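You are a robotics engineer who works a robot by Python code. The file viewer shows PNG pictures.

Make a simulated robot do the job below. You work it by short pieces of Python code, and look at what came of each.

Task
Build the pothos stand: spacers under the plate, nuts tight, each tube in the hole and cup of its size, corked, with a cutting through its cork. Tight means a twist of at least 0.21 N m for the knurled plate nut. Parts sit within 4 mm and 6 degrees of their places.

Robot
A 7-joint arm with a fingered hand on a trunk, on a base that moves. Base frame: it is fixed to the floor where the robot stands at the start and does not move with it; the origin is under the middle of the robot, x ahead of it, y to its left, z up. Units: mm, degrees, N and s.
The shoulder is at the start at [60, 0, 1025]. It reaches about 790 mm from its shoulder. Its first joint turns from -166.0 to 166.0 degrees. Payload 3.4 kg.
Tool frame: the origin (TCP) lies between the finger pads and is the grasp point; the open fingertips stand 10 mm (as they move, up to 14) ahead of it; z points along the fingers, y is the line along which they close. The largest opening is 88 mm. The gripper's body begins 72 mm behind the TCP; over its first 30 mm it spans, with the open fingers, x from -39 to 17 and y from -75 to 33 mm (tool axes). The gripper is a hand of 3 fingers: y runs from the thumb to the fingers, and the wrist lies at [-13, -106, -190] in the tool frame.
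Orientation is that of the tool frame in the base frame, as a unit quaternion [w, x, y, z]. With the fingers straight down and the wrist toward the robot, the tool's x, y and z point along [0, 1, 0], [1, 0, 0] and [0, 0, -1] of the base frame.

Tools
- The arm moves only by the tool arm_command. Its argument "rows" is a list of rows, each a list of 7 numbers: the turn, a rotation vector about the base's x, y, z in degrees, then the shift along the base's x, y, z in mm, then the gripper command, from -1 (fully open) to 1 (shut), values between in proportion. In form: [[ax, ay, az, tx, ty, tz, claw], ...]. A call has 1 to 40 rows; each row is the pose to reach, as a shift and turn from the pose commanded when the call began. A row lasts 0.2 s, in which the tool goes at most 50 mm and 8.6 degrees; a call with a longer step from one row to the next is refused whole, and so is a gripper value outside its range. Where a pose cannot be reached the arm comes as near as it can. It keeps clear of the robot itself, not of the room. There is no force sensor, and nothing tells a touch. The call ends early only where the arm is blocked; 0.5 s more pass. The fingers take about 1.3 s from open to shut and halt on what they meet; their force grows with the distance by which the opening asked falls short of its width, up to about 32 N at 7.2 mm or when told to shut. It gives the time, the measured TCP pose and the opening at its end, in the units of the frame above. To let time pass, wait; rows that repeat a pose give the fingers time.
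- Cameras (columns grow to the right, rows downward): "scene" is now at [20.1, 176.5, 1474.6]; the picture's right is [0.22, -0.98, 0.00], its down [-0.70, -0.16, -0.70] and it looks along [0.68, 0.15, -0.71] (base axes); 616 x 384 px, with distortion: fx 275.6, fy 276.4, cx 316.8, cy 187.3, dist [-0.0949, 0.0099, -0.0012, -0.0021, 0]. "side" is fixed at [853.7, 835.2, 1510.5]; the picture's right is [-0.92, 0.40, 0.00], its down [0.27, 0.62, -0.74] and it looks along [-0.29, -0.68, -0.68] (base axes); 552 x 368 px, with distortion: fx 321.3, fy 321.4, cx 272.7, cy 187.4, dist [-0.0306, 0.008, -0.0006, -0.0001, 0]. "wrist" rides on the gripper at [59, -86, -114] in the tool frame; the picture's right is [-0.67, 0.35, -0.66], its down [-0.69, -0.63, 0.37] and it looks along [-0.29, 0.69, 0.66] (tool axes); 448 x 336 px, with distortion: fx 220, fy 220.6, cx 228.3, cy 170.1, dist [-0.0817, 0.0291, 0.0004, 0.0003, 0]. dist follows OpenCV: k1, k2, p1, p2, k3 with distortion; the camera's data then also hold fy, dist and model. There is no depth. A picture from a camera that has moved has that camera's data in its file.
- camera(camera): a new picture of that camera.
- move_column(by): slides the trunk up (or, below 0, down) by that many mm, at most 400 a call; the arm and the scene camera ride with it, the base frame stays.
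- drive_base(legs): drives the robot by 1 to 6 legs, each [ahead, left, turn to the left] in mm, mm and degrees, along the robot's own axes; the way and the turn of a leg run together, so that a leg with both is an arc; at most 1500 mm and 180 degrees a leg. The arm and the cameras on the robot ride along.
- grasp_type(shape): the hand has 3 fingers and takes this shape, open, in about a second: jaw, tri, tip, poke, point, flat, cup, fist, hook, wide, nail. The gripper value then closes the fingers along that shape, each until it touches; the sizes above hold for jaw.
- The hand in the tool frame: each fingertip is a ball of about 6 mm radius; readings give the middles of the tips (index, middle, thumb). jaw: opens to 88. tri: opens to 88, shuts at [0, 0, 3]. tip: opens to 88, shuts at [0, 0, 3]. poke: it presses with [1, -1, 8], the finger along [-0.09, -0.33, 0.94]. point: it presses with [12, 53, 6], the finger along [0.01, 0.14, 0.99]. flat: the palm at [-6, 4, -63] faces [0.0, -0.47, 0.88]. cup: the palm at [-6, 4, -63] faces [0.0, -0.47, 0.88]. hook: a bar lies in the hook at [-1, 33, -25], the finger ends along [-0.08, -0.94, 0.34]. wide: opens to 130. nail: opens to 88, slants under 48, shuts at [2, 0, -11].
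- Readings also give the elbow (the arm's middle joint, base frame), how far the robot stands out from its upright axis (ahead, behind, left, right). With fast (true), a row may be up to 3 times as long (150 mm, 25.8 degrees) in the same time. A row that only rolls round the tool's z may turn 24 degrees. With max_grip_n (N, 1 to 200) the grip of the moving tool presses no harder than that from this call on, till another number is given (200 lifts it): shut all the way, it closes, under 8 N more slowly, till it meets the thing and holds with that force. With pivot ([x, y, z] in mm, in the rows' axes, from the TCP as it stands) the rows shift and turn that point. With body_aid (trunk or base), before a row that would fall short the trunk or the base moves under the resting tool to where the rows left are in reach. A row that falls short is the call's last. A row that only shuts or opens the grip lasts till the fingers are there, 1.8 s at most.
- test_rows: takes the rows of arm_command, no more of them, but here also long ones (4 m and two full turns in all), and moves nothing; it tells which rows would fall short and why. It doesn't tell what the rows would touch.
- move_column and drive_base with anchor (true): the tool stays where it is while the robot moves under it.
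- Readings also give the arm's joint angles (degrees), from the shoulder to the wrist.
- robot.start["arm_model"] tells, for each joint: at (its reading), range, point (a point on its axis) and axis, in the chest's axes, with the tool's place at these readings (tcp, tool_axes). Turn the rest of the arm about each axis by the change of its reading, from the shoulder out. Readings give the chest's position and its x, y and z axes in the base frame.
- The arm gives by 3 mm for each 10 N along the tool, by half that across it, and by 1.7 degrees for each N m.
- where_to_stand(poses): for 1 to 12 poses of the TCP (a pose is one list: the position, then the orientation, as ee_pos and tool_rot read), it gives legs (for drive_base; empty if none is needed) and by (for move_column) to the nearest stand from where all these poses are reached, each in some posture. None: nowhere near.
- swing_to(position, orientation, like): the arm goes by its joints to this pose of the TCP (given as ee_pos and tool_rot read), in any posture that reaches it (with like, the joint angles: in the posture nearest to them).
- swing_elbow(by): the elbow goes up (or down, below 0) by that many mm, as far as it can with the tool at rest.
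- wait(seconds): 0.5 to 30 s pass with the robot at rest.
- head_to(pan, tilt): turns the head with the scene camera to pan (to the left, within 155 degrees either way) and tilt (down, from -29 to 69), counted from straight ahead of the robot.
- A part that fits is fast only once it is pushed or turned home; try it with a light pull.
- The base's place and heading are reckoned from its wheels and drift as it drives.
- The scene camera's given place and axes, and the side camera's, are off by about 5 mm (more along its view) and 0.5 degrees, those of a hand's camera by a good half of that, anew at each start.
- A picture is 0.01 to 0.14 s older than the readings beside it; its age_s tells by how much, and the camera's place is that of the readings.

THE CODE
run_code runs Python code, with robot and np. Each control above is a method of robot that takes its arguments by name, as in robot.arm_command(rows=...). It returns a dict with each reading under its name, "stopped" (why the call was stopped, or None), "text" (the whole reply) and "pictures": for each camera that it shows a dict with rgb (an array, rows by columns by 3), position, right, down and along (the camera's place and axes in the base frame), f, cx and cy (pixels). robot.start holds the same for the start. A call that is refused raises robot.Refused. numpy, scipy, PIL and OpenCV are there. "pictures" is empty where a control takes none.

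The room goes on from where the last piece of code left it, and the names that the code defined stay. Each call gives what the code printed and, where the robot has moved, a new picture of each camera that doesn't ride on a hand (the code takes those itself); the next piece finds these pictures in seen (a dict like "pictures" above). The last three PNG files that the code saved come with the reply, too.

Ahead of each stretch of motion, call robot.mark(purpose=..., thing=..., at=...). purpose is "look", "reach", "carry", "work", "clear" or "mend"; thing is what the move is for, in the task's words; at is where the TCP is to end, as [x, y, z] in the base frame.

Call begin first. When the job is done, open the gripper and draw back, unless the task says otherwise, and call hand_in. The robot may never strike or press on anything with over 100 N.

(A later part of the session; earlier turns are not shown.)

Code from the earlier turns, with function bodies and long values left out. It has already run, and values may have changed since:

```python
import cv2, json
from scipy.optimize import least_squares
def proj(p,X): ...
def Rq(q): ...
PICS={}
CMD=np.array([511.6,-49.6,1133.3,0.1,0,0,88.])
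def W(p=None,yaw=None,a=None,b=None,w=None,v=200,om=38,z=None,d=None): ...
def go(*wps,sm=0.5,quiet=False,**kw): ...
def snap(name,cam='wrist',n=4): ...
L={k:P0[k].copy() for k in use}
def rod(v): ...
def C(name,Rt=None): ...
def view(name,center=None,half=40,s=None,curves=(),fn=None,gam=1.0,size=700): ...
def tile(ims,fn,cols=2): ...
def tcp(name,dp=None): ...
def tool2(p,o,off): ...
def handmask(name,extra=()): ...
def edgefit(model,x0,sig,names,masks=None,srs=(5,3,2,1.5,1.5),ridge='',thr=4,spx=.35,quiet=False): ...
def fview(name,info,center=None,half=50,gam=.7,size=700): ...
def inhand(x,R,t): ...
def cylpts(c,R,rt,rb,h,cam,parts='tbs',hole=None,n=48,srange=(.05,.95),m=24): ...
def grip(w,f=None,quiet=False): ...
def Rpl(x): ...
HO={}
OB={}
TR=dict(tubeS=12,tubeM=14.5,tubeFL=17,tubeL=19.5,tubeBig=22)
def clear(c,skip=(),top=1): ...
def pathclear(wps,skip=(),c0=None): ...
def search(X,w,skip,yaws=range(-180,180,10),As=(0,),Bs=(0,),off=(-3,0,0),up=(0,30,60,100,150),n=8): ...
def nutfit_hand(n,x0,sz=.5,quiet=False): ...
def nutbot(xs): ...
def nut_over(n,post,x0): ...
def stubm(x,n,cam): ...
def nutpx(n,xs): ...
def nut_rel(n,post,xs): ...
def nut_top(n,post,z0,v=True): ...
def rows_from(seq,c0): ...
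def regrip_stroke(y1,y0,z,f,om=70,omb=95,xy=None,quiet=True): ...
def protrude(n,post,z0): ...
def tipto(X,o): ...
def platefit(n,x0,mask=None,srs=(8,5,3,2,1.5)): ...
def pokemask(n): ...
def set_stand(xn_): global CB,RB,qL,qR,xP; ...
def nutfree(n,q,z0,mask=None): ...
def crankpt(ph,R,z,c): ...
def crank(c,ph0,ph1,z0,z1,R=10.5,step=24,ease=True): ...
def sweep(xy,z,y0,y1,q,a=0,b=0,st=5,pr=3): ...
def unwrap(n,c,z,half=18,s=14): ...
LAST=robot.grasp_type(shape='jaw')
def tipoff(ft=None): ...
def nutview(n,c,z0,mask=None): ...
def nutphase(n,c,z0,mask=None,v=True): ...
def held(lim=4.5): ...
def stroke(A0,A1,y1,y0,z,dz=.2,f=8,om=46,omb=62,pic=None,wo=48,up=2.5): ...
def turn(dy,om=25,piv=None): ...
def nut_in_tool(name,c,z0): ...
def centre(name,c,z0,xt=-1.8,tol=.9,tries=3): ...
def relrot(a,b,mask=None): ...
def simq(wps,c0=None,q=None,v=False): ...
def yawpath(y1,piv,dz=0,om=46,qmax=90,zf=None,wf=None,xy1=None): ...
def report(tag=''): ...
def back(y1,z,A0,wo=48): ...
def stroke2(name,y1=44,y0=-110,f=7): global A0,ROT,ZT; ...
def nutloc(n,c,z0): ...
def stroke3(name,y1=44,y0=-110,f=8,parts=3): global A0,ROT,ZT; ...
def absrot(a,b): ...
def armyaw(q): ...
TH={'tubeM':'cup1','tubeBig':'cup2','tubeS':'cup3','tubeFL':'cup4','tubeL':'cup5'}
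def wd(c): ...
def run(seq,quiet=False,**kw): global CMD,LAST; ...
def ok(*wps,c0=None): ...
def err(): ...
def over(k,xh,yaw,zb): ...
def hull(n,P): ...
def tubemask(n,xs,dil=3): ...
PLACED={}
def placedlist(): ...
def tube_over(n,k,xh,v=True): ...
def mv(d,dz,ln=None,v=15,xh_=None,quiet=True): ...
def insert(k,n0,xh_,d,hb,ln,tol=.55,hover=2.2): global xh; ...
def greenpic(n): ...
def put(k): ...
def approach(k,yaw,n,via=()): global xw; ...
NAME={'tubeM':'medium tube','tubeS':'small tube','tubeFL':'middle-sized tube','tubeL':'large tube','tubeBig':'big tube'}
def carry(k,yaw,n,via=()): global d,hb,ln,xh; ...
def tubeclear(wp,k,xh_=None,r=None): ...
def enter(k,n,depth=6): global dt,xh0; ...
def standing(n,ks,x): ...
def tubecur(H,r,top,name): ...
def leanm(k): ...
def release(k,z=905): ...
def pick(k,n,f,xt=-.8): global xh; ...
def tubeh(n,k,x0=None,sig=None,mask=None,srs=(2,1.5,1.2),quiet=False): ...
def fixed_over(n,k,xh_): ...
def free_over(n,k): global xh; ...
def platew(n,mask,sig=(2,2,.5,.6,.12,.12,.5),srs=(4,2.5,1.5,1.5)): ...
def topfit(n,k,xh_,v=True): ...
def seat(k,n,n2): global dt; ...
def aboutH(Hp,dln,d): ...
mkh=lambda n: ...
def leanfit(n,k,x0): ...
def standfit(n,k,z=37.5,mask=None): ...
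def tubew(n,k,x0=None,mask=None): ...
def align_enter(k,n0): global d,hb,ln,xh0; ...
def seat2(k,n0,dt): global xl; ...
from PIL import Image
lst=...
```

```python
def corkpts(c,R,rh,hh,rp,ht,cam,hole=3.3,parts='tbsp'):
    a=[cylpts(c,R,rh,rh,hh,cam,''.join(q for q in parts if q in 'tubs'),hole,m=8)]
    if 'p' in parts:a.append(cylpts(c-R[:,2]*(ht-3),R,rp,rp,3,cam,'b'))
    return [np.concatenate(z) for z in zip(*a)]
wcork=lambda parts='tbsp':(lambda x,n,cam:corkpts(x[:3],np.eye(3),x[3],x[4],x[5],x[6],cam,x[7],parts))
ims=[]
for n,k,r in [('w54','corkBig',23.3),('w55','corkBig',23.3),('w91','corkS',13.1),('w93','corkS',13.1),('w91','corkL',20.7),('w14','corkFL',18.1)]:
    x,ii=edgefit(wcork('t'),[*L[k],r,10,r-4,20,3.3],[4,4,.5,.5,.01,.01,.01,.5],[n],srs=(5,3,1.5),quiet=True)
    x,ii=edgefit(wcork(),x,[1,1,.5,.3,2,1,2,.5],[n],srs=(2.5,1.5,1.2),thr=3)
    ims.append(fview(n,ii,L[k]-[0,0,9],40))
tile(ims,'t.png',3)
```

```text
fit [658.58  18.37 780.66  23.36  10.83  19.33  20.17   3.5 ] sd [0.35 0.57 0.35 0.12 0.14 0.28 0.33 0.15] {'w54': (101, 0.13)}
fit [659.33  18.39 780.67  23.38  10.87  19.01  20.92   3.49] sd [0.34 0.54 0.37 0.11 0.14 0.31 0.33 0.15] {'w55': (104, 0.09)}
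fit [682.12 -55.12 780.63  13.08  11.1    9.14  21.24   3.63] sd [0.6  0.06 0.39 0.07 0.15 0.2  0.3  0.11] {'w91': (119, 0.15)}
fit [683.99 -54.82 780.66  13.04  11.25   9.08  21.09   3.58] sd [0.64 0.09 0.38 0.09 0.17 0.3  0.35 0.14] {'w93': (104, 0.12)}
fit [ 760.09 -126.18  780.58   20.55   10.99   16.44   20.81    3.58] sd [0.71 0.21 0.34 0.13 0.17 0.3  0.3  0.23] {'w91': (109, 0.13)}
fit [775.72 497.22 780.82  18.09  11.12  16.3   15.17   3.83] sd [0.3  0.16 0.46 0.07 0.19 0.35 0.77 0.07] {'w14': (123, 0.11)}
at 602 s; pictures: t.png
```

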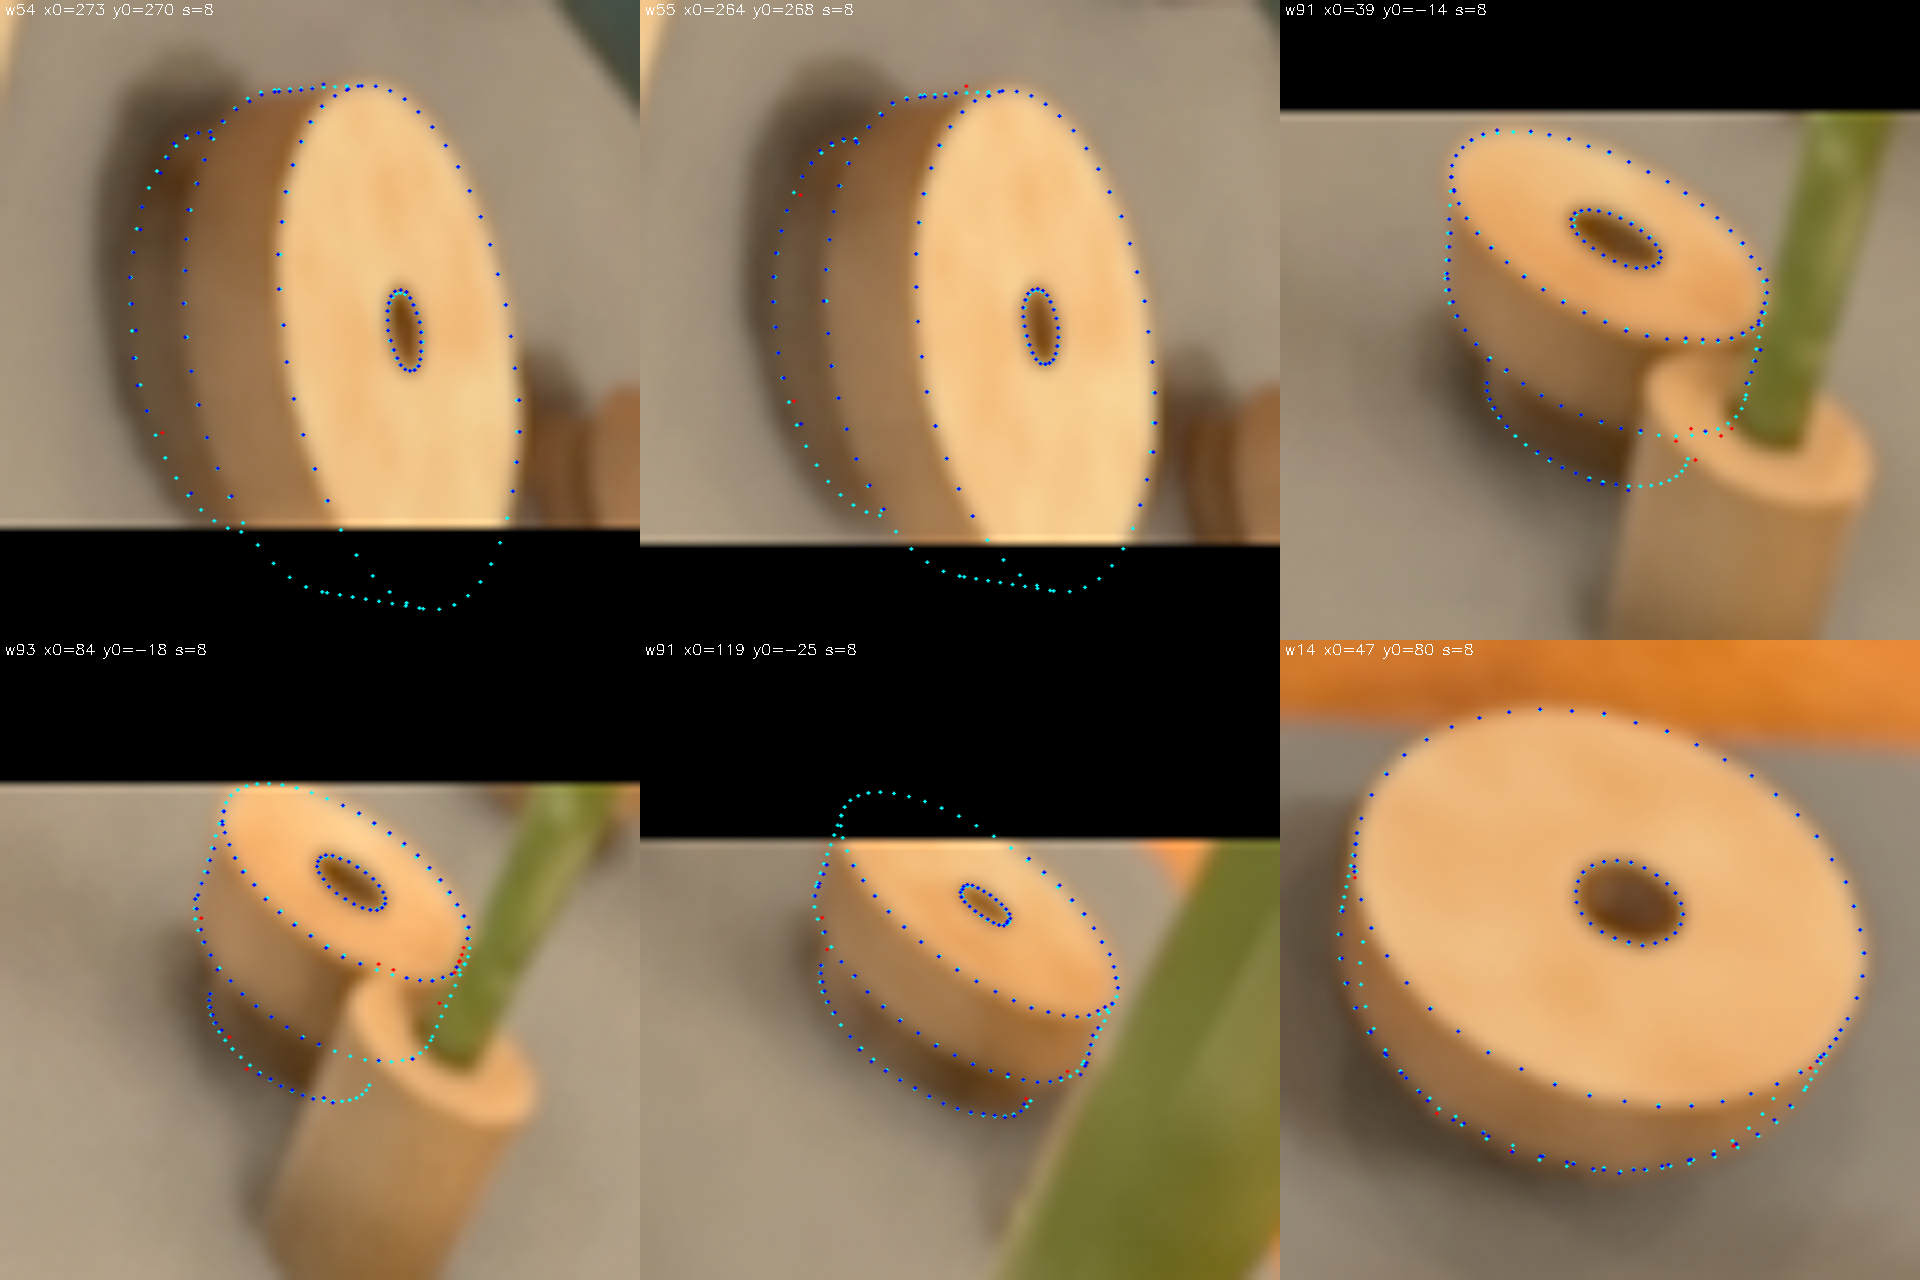

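```python
CK={'corkS':'tubeS','corkM':'tubeM','corkFL':'tubeFL','corkL':'tubeL','corkBig':'tubeBig'}
CR={k:TR[t]+1.1 for k,t in CK.items()}
print(TR,TH,NAME,PLACED)
for k in CK:
    X=L[k]-[0,0,2.5]
    print(k,'az',np.degrees(np.arctan2(X[1]-155,X[0]-277)).round(),[(y,min(clear(np.r_[X+[0,0,u],y,0,0,2*CR[k]+12],(k,)) for u in(0,30,60,100,140))) for y in range(-120,46,15)])
```

```text
{'tubeS': 12, 'tubeM': 14.5, 'tubeFL': 17, 'tubeL': 19.5, 'tubeBig': 22} {'tubeM': 'cup1', 'tubeBig': 'cup2', 'tubeS': 'cup3', 'tubeFL': 'cup4', 'tubeL': 'cup5'} {'tubeM': 'medium tube', 'tubeS': 'small tube', 'tubeFL': 'middle-sized tube', 'tubeL': 'large tube', 'tubeBig': 'big tube'} {'tubeBig': 2, 'tubeS': 2, 'tubeM': 2, 'tubeFL': 2, 'tubeL': 2}
corkS az -27.0 [(-120, (-15.0, 'c3l', 3)), (-105, (-7.8, 'c3l', 3)), (-90, (-2.9, 'c3l', 13)), (-75, (-12.9, 'c3l', 13)), (-60, (-20.8, 'c3l', 13)), (-45, (-26.3, 'c3l', 13)), (-30, (-21.0, 'c3l', 13)), (-15, (-19.2, 'c3l', 10)), (0, (-19.6, 'c3l', 13)), (15, (-28.6, 'c2l', 14)), (30, (-40.5, 'c2l', 14)), (45, (-39.0, 'c3l', 12))]
corkM az -25.0 [(-120, (-1.1, 'corkL', 2)), (-105, (-3.2, 'corkL', 2)), (-90, (-3.0, 'corkL', 5)), (-75, (-3.7, 'corkL', 5)), (-60, (-4.5, 'c5l', 0)), (-45, (-12.4, 'c5l', 0)), (-30, (-32.7, 'c3l', 14)), (-15, (-41.3, 'c3l', 14)), (0, (-43.0, 'c3l', 14)), (15, (-38.9, 'c3l', 14)), (30, (-41.1, 'c4l', 12)), (45, (-41.9, 'c4l', 14))]
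corkFL az 34.0 [(-120, (60.2, 'base', 0)), (-105, (57.3, 'base', 3)), (-90, (53.0, 'base', 3)), (-75, (53.0, 'plate', 3)), (-60, (56.6, 'plate', 3)), (-45, (63.5, 'base', 3)), (-30, (72.3, 'base', 3)), (-15, (82.9, 'plate', 10)), (0, (85.5, 'plate', 10)), (15, (76.3, 'plate', 13)), (30, (65.0, 'plate', 12)), (45, (53.5, 'plate', 12))]
corkL az -30.0 [(-120, (-28.0, 'c5l', 12)), (-105, (-12.9, 'c5l', 16)), (-90, (-1.9, 'corkM', 6)), (-75, (-3.2, 'c4l', 12)), (-60, (-15.0, 'c4l', 13)), (-45, (-27.6, 'c3l', 14)), (-30, (-42.2, 'c3l', 14)), (-15, (-44.6, 'c3l', 14)), (0, (-31.7, 'c4l', 13)), (15, (-32.7, 'c4l', 13)), (30, (-39.9, 'c4l', 12)), (45, (-37.3, 'c4l', 12))]
corkBig az -20.0 [(-120, (-4.9, 'tubeLin', 15)), (-105, (-4.3, 'c3l', 0)), (-90, (-10.7, 'c3l', 3)), (-75, (-2.6, 'c3l', 3)), (-60, (7.6, 'c3l', 3)), (-45, (12.6, 'base', 1)), (-30, (3.2, 'base', 1)), (-15, (0.5, 'base', 1)), (0, (-0.5, 'c1l', 14)), (15, (-16.9, 'c1l', 14)), (30, (-8.7, 'c3l', 12)), (45, (-21.7, 'c3l', 12))]
at 602 s; pictures: none, as the robot has not moved
```

```python
for k in OB:
    if k[0]=='c' and k[1].isdigit() or k in('base','plate'):print(k,OB[k])
print(HO)
for k in HO:
    c=[]
    for n in PICS:
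        p=C(n)
        if p.get('cam')!='wrist':continue
        X=np.r_[HO[k][:2],930];v=X-p['position'];d=np.linalg.norm(v)
        if v@p['along']<.4*d:continue
        u=proj(p,X[None])[0]
        if not(25<u[0]<423 and 25<u[1]<311):continue
        if not handmask(n)(u[None])[0]:continue
        c.append((round(d),round(np.degrees(np.arctan2(-v[1],-v[0]))),n))
    c.sort();print(k,c[:25])
print([n for n in PICS if C(n).get('cam')=='scene'])
```

```text
base ('b', array([778., 194., 774.]), array([[ 0.14, -0.99,  0.  ],
       [ 0.99,  0.14,  0.  ],
       [ 0.  ,  0.  ,  1.  ]]), array([195. ,  44.5,  14. ]))
plate ('b', array([778. , 194. , 842.7]), array([[ 0.14, -0.99,  0.  ],
       [ 0.99,  0.14,  0.  ],
       [ 0.  ,  0.  ,  1.  ]]), array([190.3,  29.3,   4. ]))
c1h ('c', array([530.56, -77.69]), 9, 760, 789.5)
c1s ('c', array([530.56, -77.69]), 4.5, 789, 925)
c1l ('b', array([530.56, -77.69, 933.  ]), array([[-0.08, -1.  ,  0.  ],
       [ 1.  , -0.08,  0.  ],
       [ 0.  ,  0.  ,  1.  ]]), array([40.,  6., 31.]))
c2h ('c', array([ 586.65, -154.07]), 9, 760, 789.5)
c2s ('c', array([ 586.65, -154.07]), 4.5, 789, 925)
c2l ('b', array([ 586.65, -154.07,  933.  ]), array([[-0.08, -1.  ,  0.  ],
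       [ 1.  , -0.08,  0.  ],
       [ 0.  ,  0.  ,  1.  ]]), array([40.,  6., 31.]))
c3h ('c', array([650.06, -68.95]), 9, 760, 789.5)
c3s ('c', array([650.06, -68.95]), 4.5, 789, 925)
c3l ('b', array([650.06, -68.95, 933.  ]), array([[-0.08, -1.  ,  0.  ],
       [ 1.  , -0.08,  0.  ],
       [ 0.  ,  0.  ,  1.  ]]), array([40.,  6., 31.]))
c4h ('c', array([ 716.25, -143.93]), 9, 760, 789.5)
c4s ('c', array([ 716.25, -143.93]), 4.5, 789, 925)
c4l ('b', array([ 716.25, -143.93,  933.  ]), array([[-0.08, -1.  ,  0.  ],
       [ 1.  , -0.08,  0.  ],
       [ 0.  ,  0.  ,  1.  ]]), array([40.,  6., 31.]))
c5h ('c', array([802.3 , -96.98]), 9, 760, 789.5)
c5s ('c', array([802.3 , -96.98]), 4.5, 789, 925)
c5l ('b', array([802.3 , -96.98, 933.  ]), array([[-0.08, -1.  ,  0.  ],
       [ 1.  , -0.08,  0.  ],
       [ 0.  ,  0.  ,  1.  ]]), array([40.,  6., 31.]))
{'c1': array([530.56, -77.69, 789.41,   0.  ,  -0.  ,   9.3 ,   0.  ,  29.19]), 'c2': array([ 586.65, -154.07,  788.32,   -0.  ,    0.  ,    8.69,   -0.  ,   28.34]), 'c3': array([650.06, -68.95, 789.38,  -0.  ,   0.  ,   8.91,  -0.  ,  29.93]), 'c4': array([ 716.25, -143.93,  789.24,   -0.  ,   -0.  ,    8.97,   -0.  ,   29.23]), 'c5': array([802.3 , -96.98, 789.42,   0.  ,   0.  ,   9.18,   0.  ,  29.18])}
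c1 [(207, 61, 'w124'), (208, 61, 'w123'), (346, 141, 'wr1'), (411, -168, 'wr0'), (439, 61, 'w22'), (583, 60, 'w64'), (583, 60, 'w65'), (583, 60, 'w66'), (583, 60, 'w67')]
c2 [(241, 87, 'w162o'), (245, 87, 'w162'), (246, 87, 'w161'), (375, 42, 'w102'), (375, 42, 'w103'), (375, 42, 'w104'), (375, 42, 'w105'), (375, 42, 'w107'), (376, 42, 'w106'), (377, 42, 'w101'), (377, 42, 'w99'), (378, 42, 'w100'), (392, 135, 'wr1'), (451, 179, 'wr0'), (485, 71, 'w22'), (626, 68, 'w65'), (627, 68, 'w64'), (627, 68, 'w66'), (627, 68, 'w67')]
c3 [(170, 108, 'w162'), (172, 108, 'w161'), (272, 37, 'w107'), (273, 37, 'w102'), (273, 37, 'w103'), (273, 37, 'w104'), (273, 38, 'w105'), (274, 37, 'w106'), (275, 37, 'w101'), (277, 37, 'w100'), (285, 71, 'w164_in'), (288, 71, 'w164_2'), (290, 71, 'w164_0'), (388, 76, 'w22'), (397, 161, 'wr1'), (511, -170, 'wr0'), (525, 71, 'w65'), (525, 71, 'w66'), (525, 71, 'w67'), (526, 71, 'w64'), (611, 86, 'w13')]
c4 [(259, 88, 'w18'), (260, 87, 'w17'), (284, 58, 'w102'), (284, 58, 'w103'), (284, 58, 'w104'), (284, 58, 'w107'), (285, 58, 'w101'), (285, 58, 'w105'), (285, 58, 'w106'), (287, 58, 'w100'), (287, 59, 'w99'), (398, 95, 'w48'), (406, 95, 'w50'), (433, 127, 'w2'), (458, 152, 'wr1'), (564, -180, 'wr0'), (606, 81, 'w83'), (608, 81, 'w81'), (608, 81, 'w84'), (609, 81, 'w76'), (609, 81, 'w78'), (609, 81, 'w80'), (609, 81, 'w82'), (610, 81, 'w77'), (610, 81, 'w79')]
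c5 [(205, 72, 'w103'), (206, 72, 'w102'), (206, 72, 'w106'), (207, 71, 'w101'), (209, 71, 'w100'), (209, 73, 'w99'), (370, 109, 'w48'), (378, 109, 'w50'), (437, 114, 'w131'), (438, 114, 'w130'), (453, 94, 'w128'), (457, 141, 'w2'), (505, 164, 'wr1'), (551, 89, 'w83'), (554, 89, 'w81'), (554, 89, 'w84'), (555, 89, 'w78'), (555, 89, 'w80'), (555, 89, 'w82'), (556, 89, 'w77'), (556, 89, 'w79'), (556, 90, 'w76'), (644, -175, 'wr0'), (648, 100, 'w13'), (650, 100, 'w14')]
['sc0', 'sc1', 'sc3', 'sc17', 'sc28', 'sc34', 'sc35', 'sc51', 'sc67', 'sc83', 'sc84', 'sc128', 'sc167']
at 602 s; pictures: none, as the robot has not moved
```

```python
def full(n,s=2):
    im=cv2.resize(C(n)['rgb'],None,fx=s,fy=s,interpolation=cv2.INTER_CUBIC);cv2.putText(im,n,(4,18),0,.7,(255,255,255),2);return im
tile([full(n) for n in ['w103','w162','wr1','w124']],'t.png',2)
tile([view('sc128',[690,-110,880],half=70,size=840),view('sc0',[690,-110,880],half=70,size=840),view('wr0',[690,-110,880],half=70,size=840),view('sd128',[690,-110,880],half=70,size=840)],'t2.png',2)
```

```text
at 602 s; pictures: t.png, t2.png
```

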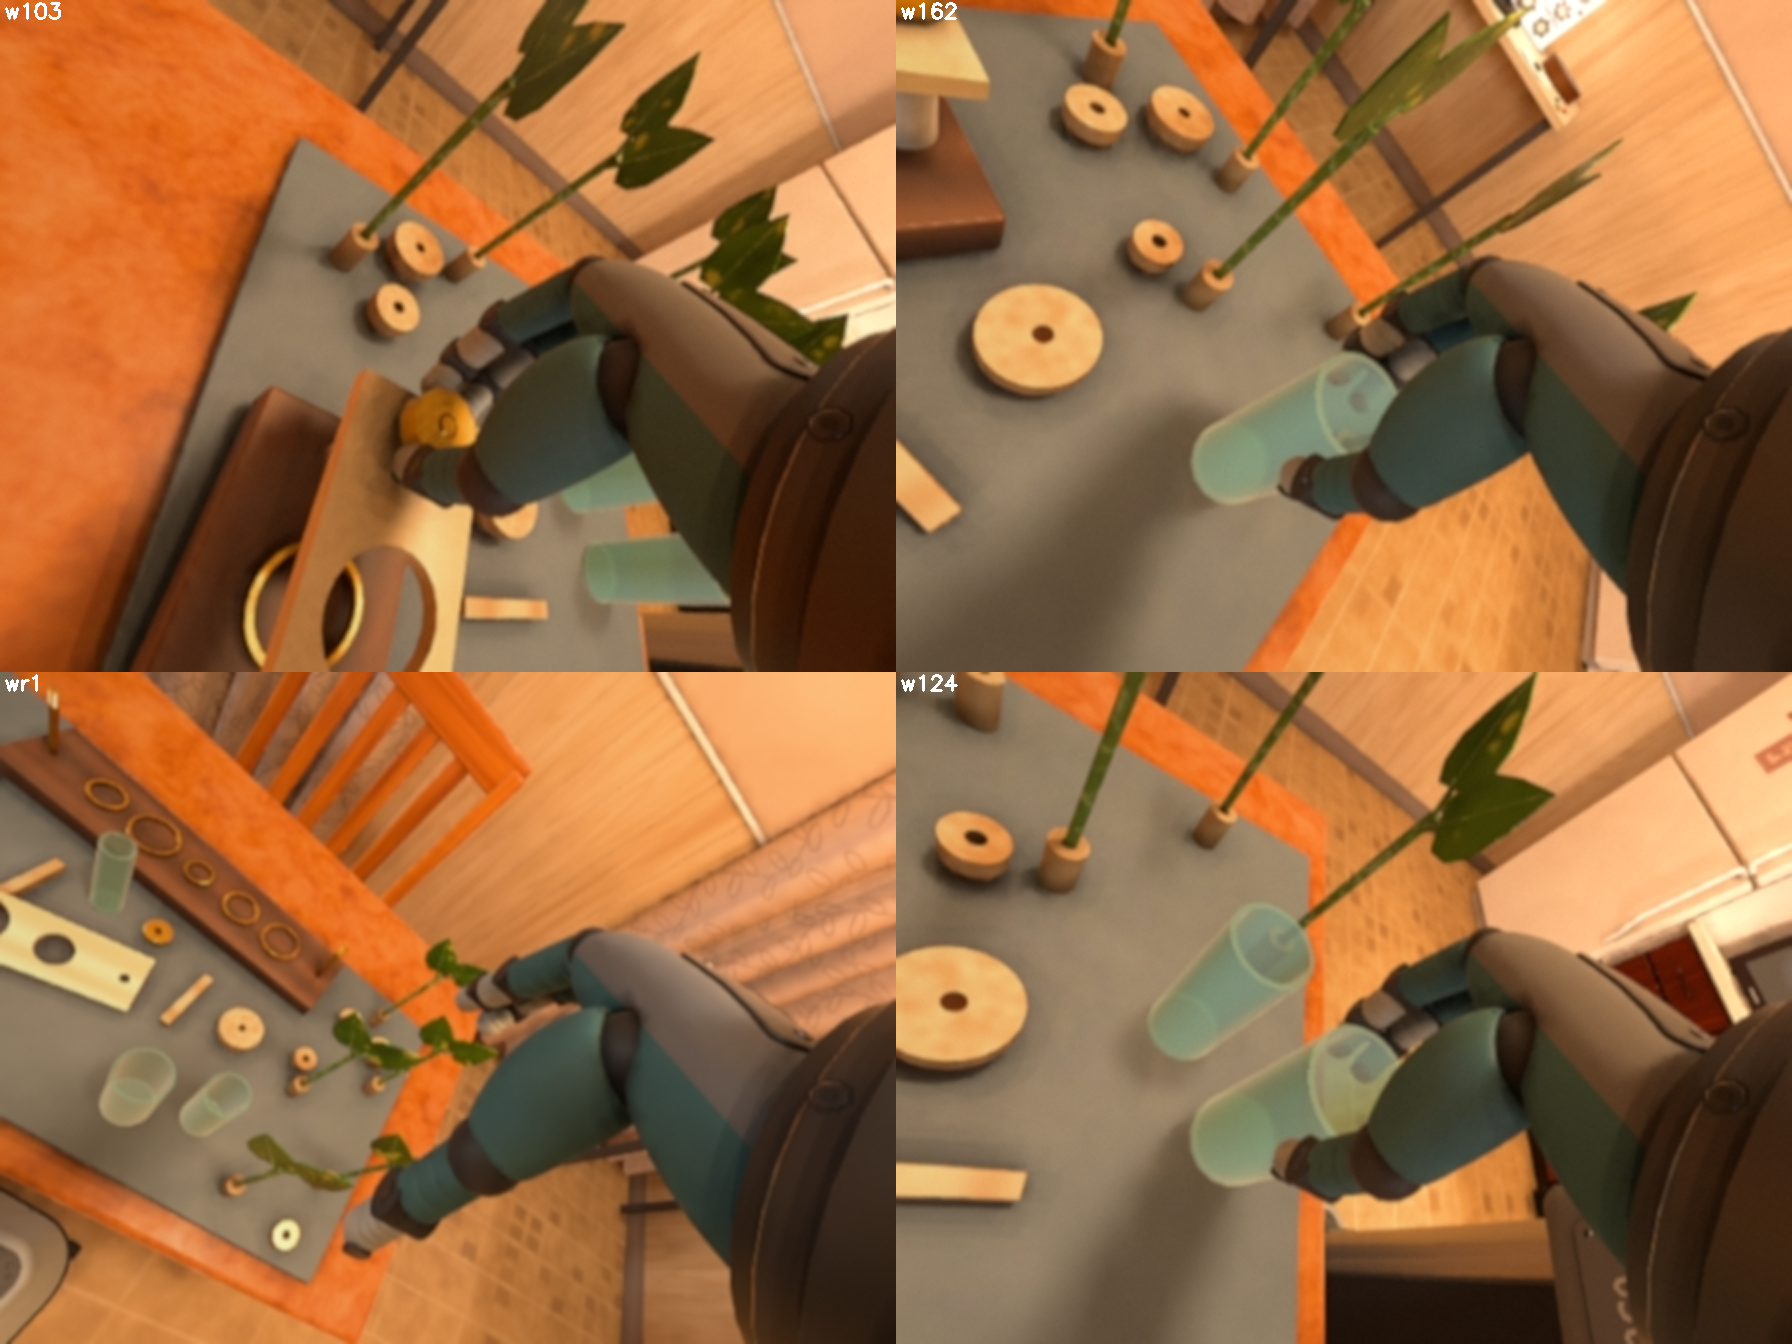

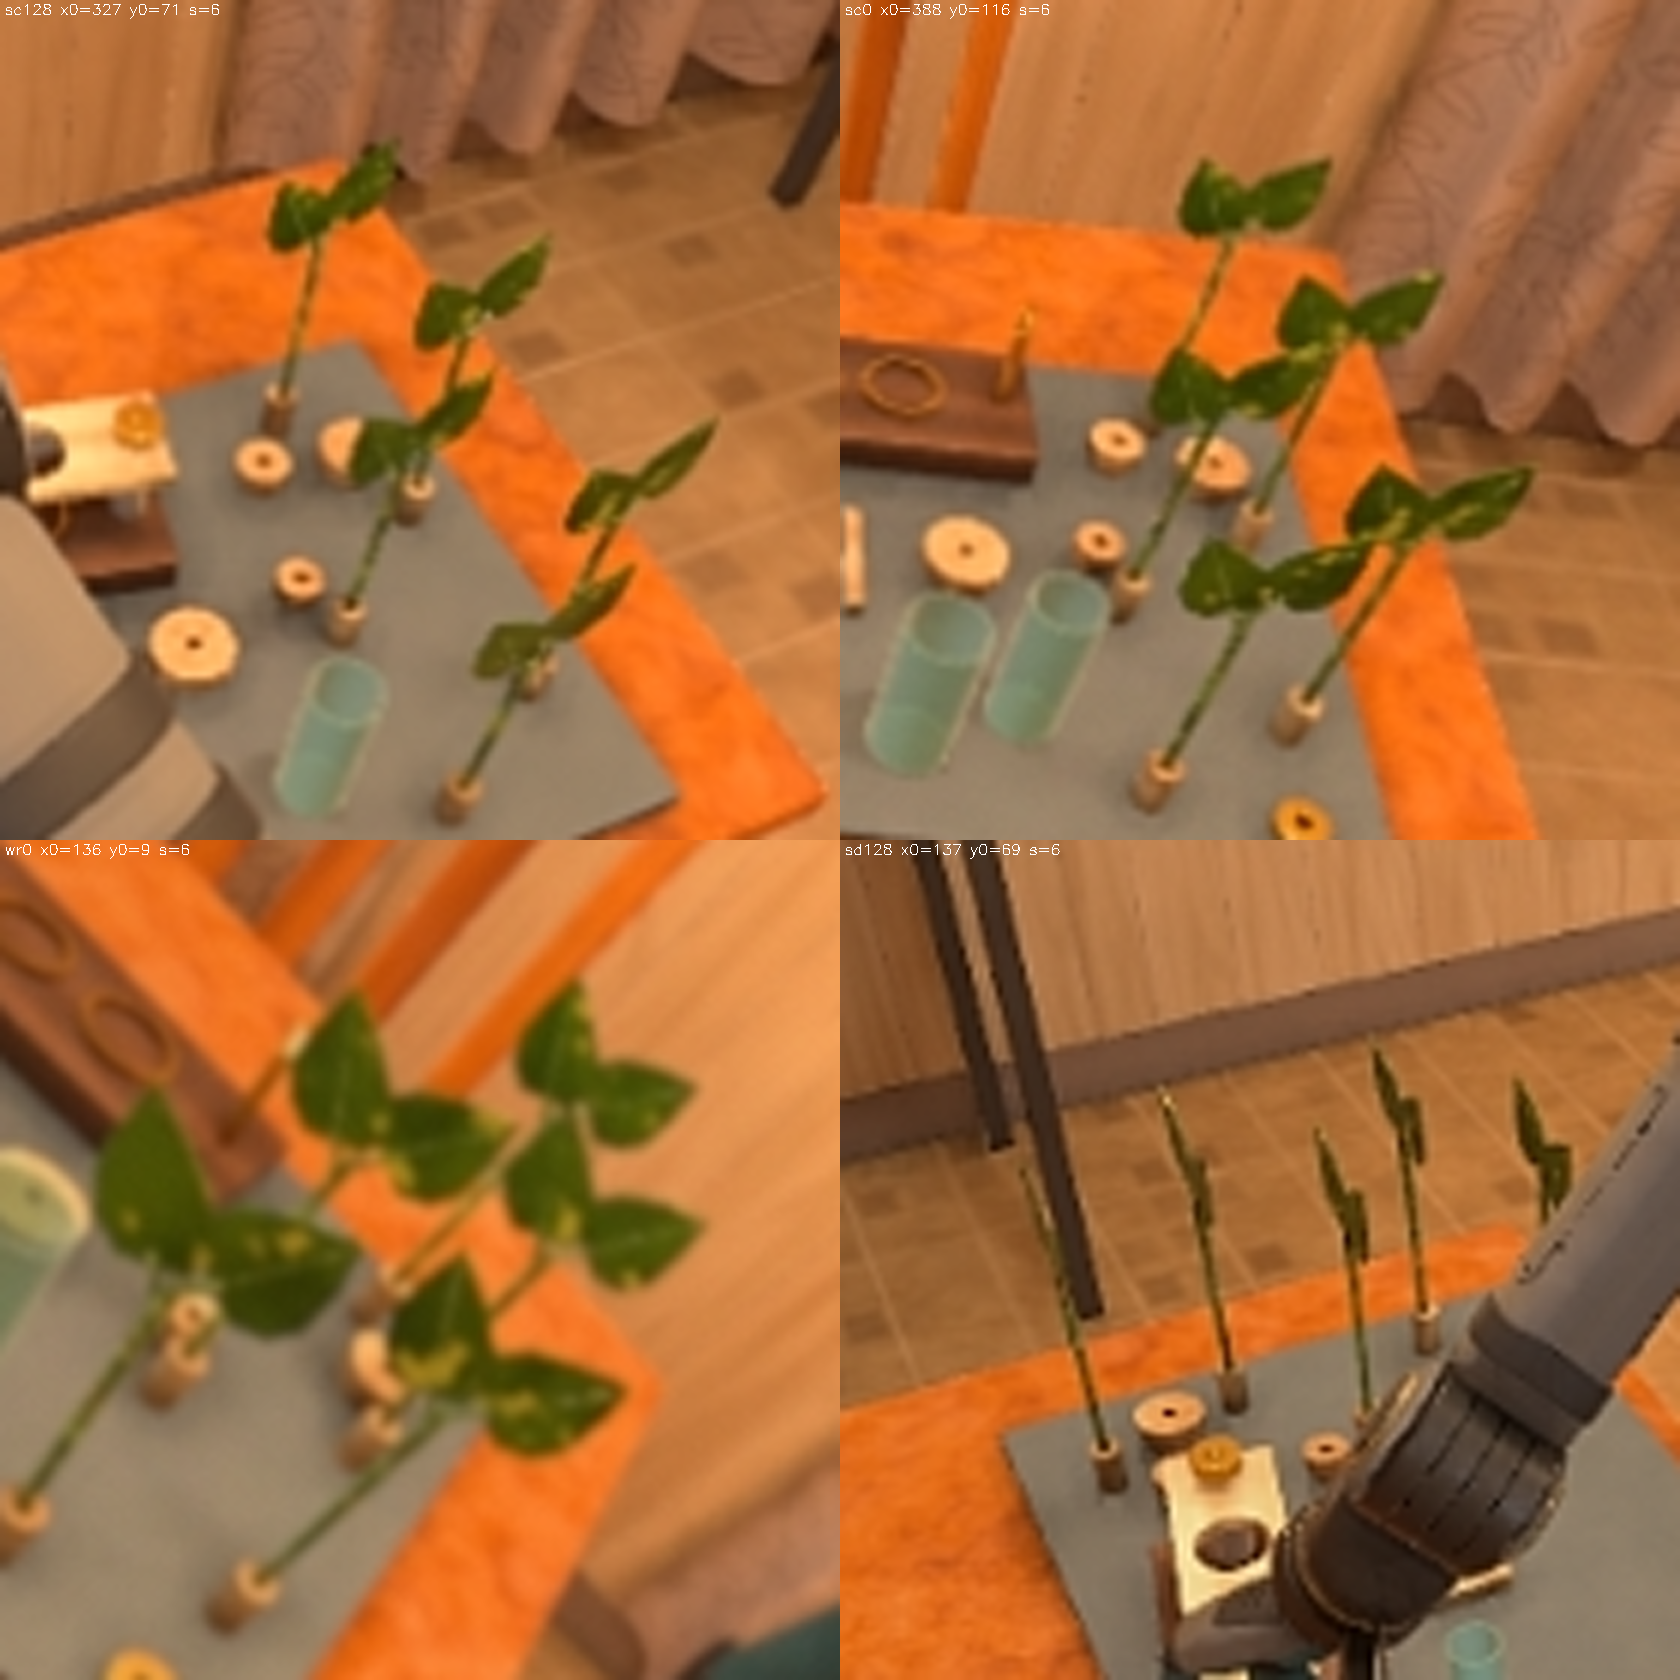

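```python
for k,sk in [('corkBig',()),('corkS',('corkBig',)),('corkM',('corkBig','corkS')),('corkL',('corkBig','corkS','corkM'))]:
    X=L[k]-[0,0,2.0]
    for As,Bs in(((0,),(0,)),((-4,0,4),(-8,-4,0,4,8)),((-6,-3,0,3,6),(-15,-10,-5,0,5,10,15))):
        r=search(X,2*CR[k]+9,(k,)+sk,yaws=range(-170,-25,5),As=As,Bs=Bs,off=(-.5,0,0),up=(0,15,30),n=4);print(k,r)
```

```text
corkBig [((17.5, 'corkS', 4), -55, 0, 0), ((16.8, 'rest2', 6), -60, 0, 0), ((15.6, 'rest2', 6), -65, 0, 0), ((15.6, 'base', 1), -50, 0, 0)]
corkBig [((18.0, 'corkS', 4), -55, 0, -4), ((17.5, 'corkS', 4), -55, 0, 0), ((17.4, 'rest2', 7), -55, -4, 8), ((17.3, 'base', 1), -55, 0, -8)]
corkBig [((21.3, 'rest2', 6), -120, 6, 15), ((20.5, 'tubeLin', 15), -125, 6, 15), ((20.3, 'base', 7), -135, 6, 15), ((20.1, 'tubeLin', 15), -130, 6, 15)]
corkS [((0.8, 'c3l', 13), -95, 0, 0), ((-0.3, 'c3s', 10), -100, 0, 0), ((-1.7, 'c3s', 10), -105, 0, 0), ((-2.6, 'c3l', 13), -90, 0, 0)]
corkS [((7.0, 'c3h', 5), -95, 0, -8), ((6.9, 'c3h', 5), -95, 4, -8), ((6.3, 'c3l', 13), -95, 0, -4), ((5.0, 'c3h', 5), -100, -4, -4)]
corkS [((8.8, 'tubeLin', 15), -90, 3, -10), ((7.3, 'nutB', 15), -90, 6, -15), ((7.1, 'c3h', 5), -95, 0, -5), ((6.8, 'c3h', 5), -95, 3, -10)]
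corkM [((-0.0, 'c5h', 1), -65, 0, 0), ((-0.2, 'corkL', 2), -120, 0, 0), ((-0.5, 'corkL', 5), -95, 0, 0), ((-0.8, 'c5l', 11), -125, 0, 0)]
corkM [((6.9, 'c5l', 11), -140, 4, 8), ((5.8, 'corkL', 2), -135, -4, 8), ((5.7, 'c5l', 11), -140, 0, 8), ((5.7, 'corkL', 2), -135, 0, 8)]
corkM [((11.4, 'c5l', 12), -155, 6, 15), ((11.1, 'nutB', 13), -150, 6, 15), ((10.6, 'c5l', 11), -155, 3, 15), ((10.2, 'nutB', 13), -150, 3, 15)]
corkL [((4.1, 'c5l', 16), -85, 0, 0), ((1.1, 'c4l', 12), -80, 0, 0), ((-1.7, 'c5l', 16), -90, 0, 0), ((-2.9, 'c4l', 12), -75, 0, 0)]
corkL [((11.7, 'c4l', 13), -80, -4, -4), ((10.3, 'c4l', 13), -70, -4, -8), ((10.0, 'c4l', 13), -85, -4, 0), ((10.0, 'c5l', 12), -75, -4, -8)]
corkL [((12.5, 'c5l', 11), -70, -6, -10), ((11.5, 'c4l', 13), -75, -6, -5), ((11.4, 'c5l', 12), -80, -6, -5), ((11.2, 'c4l', 10), -85, -6, 0)]
at 602 s; pictures: none, as the robot has not moved
```

```python
NAME.update({'corkBig':'big cork','corkS':'small cork','corkM':'medium cork','corkFL':'middle-sized cork','corkL':'large cork'})
def hcork(parts='tbsp'):
    def m(x,n,cam):
        c,R=inhand(x,*tcp(n));return corkpts(c,R,x[5],11.05,x[5]-4.05,21,cam,3.65,parts)
    return m
def corkh(n,k,x0,sig=(2,2,.7,.3,.3,.08),quiet=False,parts='tbs',mask=None):
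    x0=np.r_[x0[:5],CR[k],0,21];sig=np.r_[sig,.01,.01];best=None
    for dx,dy in((0,0),(1.5,0),(-1.5,0),(0,1.5),(0,-1.5)):
        xs=x0.copy();xs[:2]+=[dx,dy]
        xs,_=edgefit(hcork('t'),xs,sig,[n],masks={n:mask or handmask(n)},srs=(3,2),thr=4,quiet=True);xs[5]=CR[k];xs[2]=.5*(xs[2]+x0[2])
        x,ii=edgefit(hcork(parts),xs,sig,[n],masks={n:mask or handmask(n)},srs=(2,1.5,1.2),thr=3,quiet=True);sc=np.exp(-.5*(ii[n]['e']/.4)**2).sum()-.5*(((x-x0)/sig)[:3]**2).sum()
        if best is None or sc>best[0]:best=(sc,x,ii)
    if not quiet:print(n,'cork in tool',best[1][:6].round(2),'score %.0f'%best[0],len(best[2][n]['e']))
    return best[1],best[2]
def freetilt():
    u=Rq(LAST['tool_rot']).T@[0,0,-1.];return least_squares(lambda t:(rod([t[0],t[1],0])@[0,0,1.]-u)[:2],[0,0]).x
def corkfree(n,k):
    R,t=tcp(n);ir=R.T@(L[k]-t);print('expected',ir.round(1));return corkh(n,k,np.r_[ir,freetilt()])
k='corkBig';o=[-55,0,0];p=tool2(L[k]-[0,0,1],o,[-.5,0,0])-[.2,.3,0]
wp=[W([700,50,900],yaw=-48,w=2*CR[k]+12,v=150),W([p[0]+2,p[1]+2,825],yaw=-55,v=150),W(p,v=70)]
print(pathclear(wp,skip=(k,)),simq(wp),ok(*wp))
if pathclear(wp,skip=(k,))[0][0]>6:
    robot.mark(purpose='reach',thing=NAME[k],at=p.tolist());go(*wp,sm=.45);print(LAST['fingertips'])
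    snap('w168',n=2);xh,ii=corkfree('w168',k);tile([full('w168'),fview('w168',ii,L[k],48)],'t.png')
```

```text
((11.9, 'tubeLin', 2), array([743.,  71., 904., -44.,   0.,   0.,  54.])) (array([-38.,  61., -48., 122., 141.,  10., -71.]), 32, np.float64(0.0)) True
pos [659.   18.3 777.2] err [ 0.1  -0.64 -2.43] ori [-54.98   0.22   0.07] w 57.5 q [-36.9, 61.7, -47.6, 121.3, 141.7, 10.1, -71.5] stop None
[[5.3, 34.9, 3.0], [-10.2, 34.3, 3.0], [-0.6, -34.6, 3.3]]
expected [ 0.1 -0.8 -3.4]
w168 cork in tool [-0.14 -0.92 -4.02 -0.11 -0.07 23.1 ] score 59 70
at 605 s; pictures: scene, side, t.png
```

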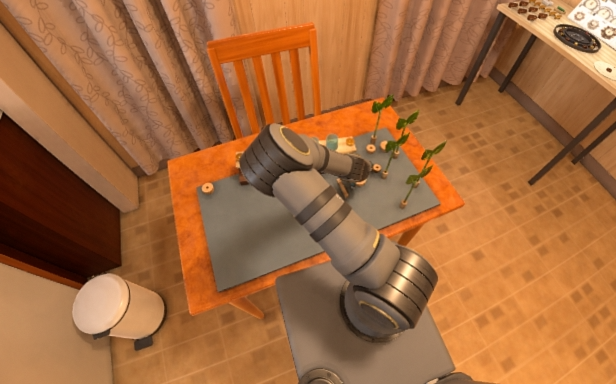

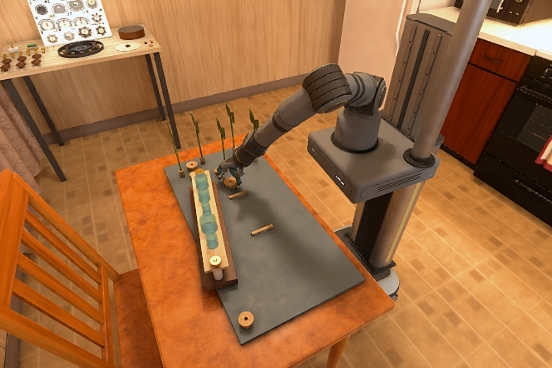

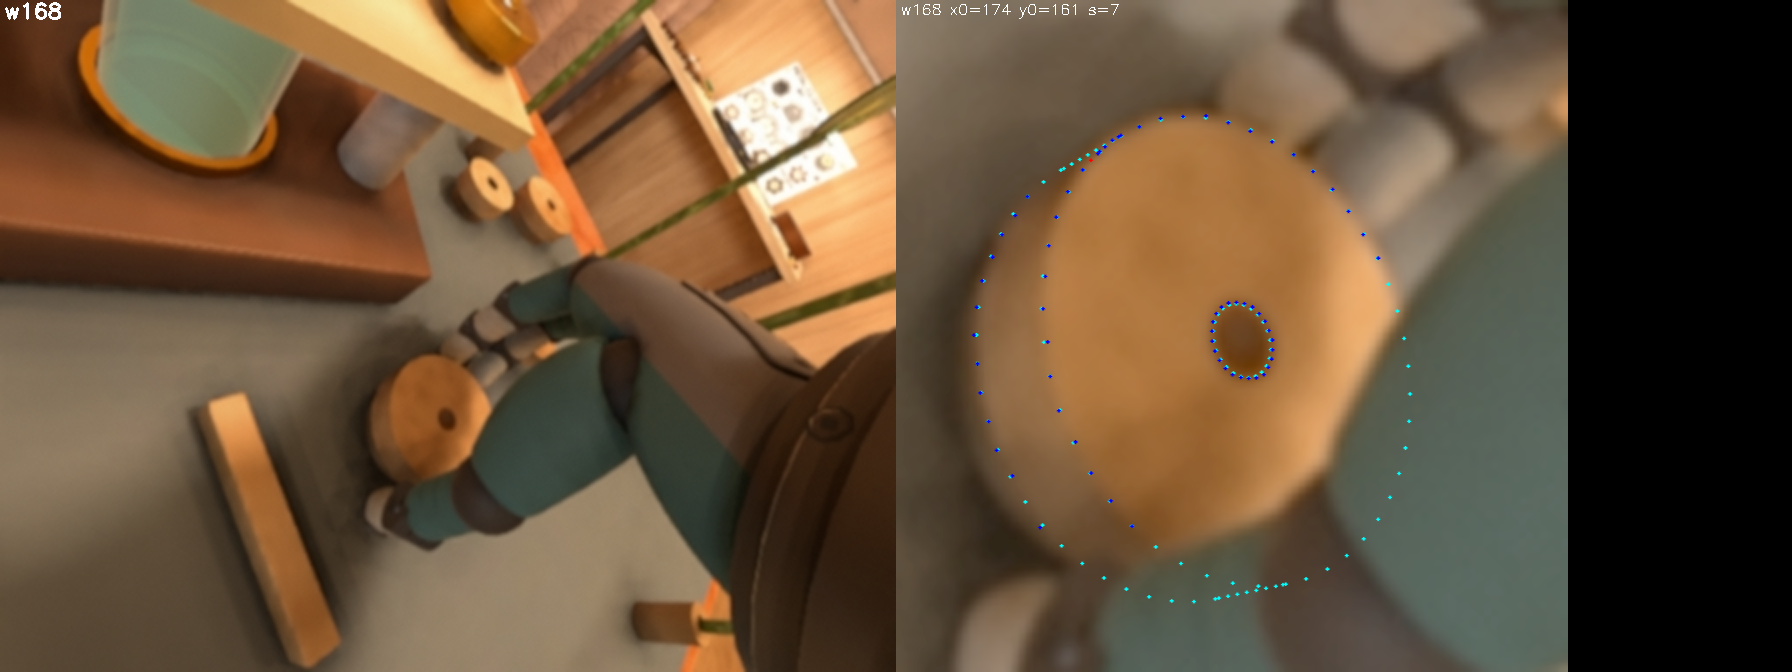

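```python
grip(0,9);print(tipoff());H=L[TH[CK[k]]]
robot.mark(purpose='carry',thing=NAME[k],at=[float(H[0]),float(H[1]),892.])
go(W(d=[-2,3,30],v=70),sm=.3);print(LAST['fingertips'],tipoff());snap('w169',n=2)
xh,ii=corkh('w169',k,xh,sig=(2,2,1,2,2,.05));tile([full('w169'),fview('w169',ii,CMD[:3],48)],'t.png')
```

```text
grip 38.4 [[4.6, 25.3, 3.8], [-8.9, 23.9, 2.9], [0.0, -26.8, 2.9]]
[ 0.5 -0.6 26.2]
pos [657.9  20.4 807.7] err [ 1.   -1.54 -1.93] ori [-54.98   0.22   0.07] w 37.9 q [-37.2, 53.3, -48.6, 124.3, 136.9, 6.3, -72.3] stop None
[[4.8, 24.1, 3.5], [-8.8, 23.2, 3.1], [-0.4, -26.9, 2.2]] [-0.4 -1.1 25.8]
w169 cork in tool [ 0.03 -0.06 -3.77 -0.05 -0.44 23.09] score 53 68
at 608 s; pictures: scene, side, t.png
```

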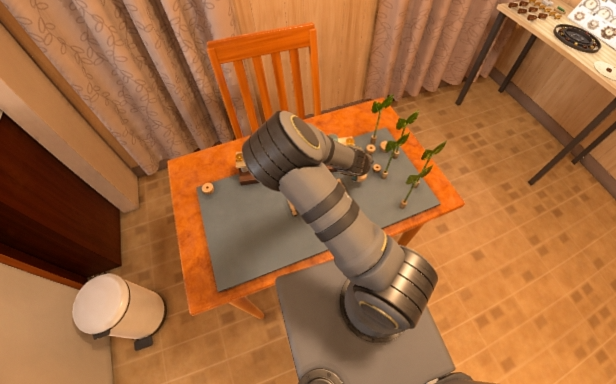

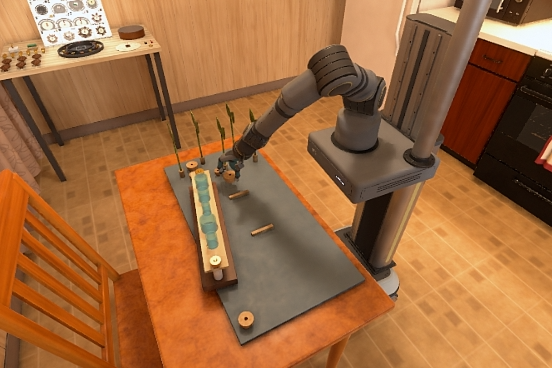

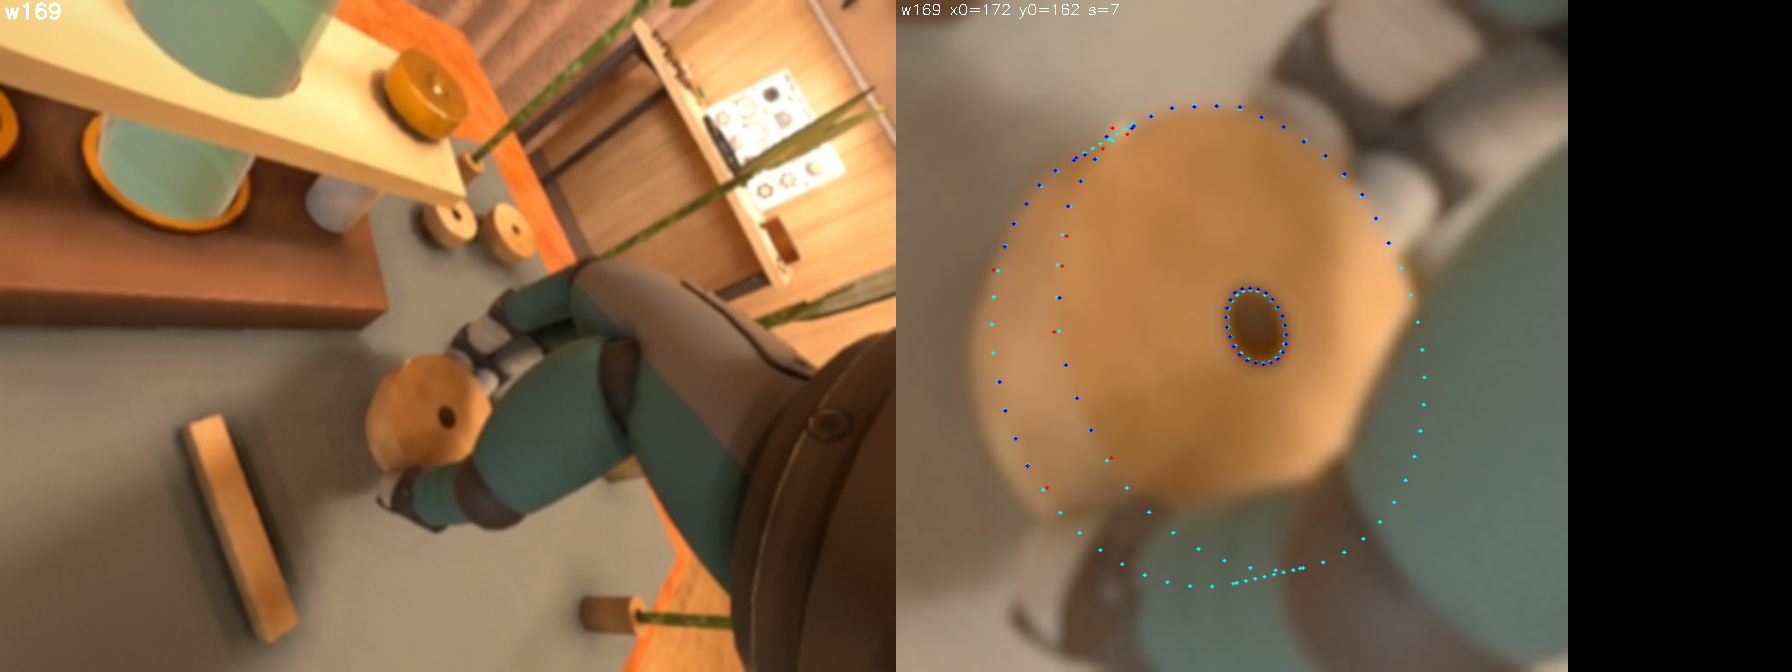

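```python
xh,ii=corkh('w169',k,xh,sig=(2,2,1,2,2,.05),parts='tbsp');im0=fview('w169',ii,CMD[:3],48)
def carryc(k,yaw,n,via=(),zb=888.5):
    t=CK[k];p,o=over(t,xh,yaw,zb);p=p-[.2,.3,-1.2]
    wp=list(via)+[W(p+[0,0,12],*o,v=170),W(p,v=60)];cl=pathclear(wp,skip=(k,));tc=tubeclear(wp[:-1],k,r=CR[k]);print(cl,simq(wp),tc)
    if cl[0][0]<4 or tc[0]<6 or not ok(*wp):raise RuntimeError('path')
    go(*wp,sm=.45);print(LAST['fingertips'],tipoff());snap(n,n=3)
OB.pop(k,None)
carryc(k,-25,'w170',via=[W([672,60,880],yaw=-50,v=170),W([725,170,925],yaw=-36,v=190)])
tile([im0,full('w170')],'t.png')
```

```text
w169 cork in tool [ 0.2  -0.47 -4.19  0.14  0.12 23.09] score 66 83
((11.7, 'tubeBigin', 2), array([786., 251., 907., -25.,  -0.,  -0.,   0.])) (array([ -33.,   37.,  -19.,   98.,  142.,  -24., -102.]), 38, np.float64(0.0)) (17.6, 'tubeBigin', array([786., 251., 919.]))
pos [785.8 249.2 904.1] err [-0.32 -1.56 -2.41] ori [-25.32  -0.23  -0.28] w 38.1 q [-31.7, 37.4, -17.5, 97.9, 140.3, -23.9, -101.3] stop None
[[4.8, 24.1, 3.5], [-8.8, 23.2, 3.1], [-0.4, -26.9, 2.2]] [-0.4 -1.1 25.8]
at 611 s; pictures: scene, side, t.png
```

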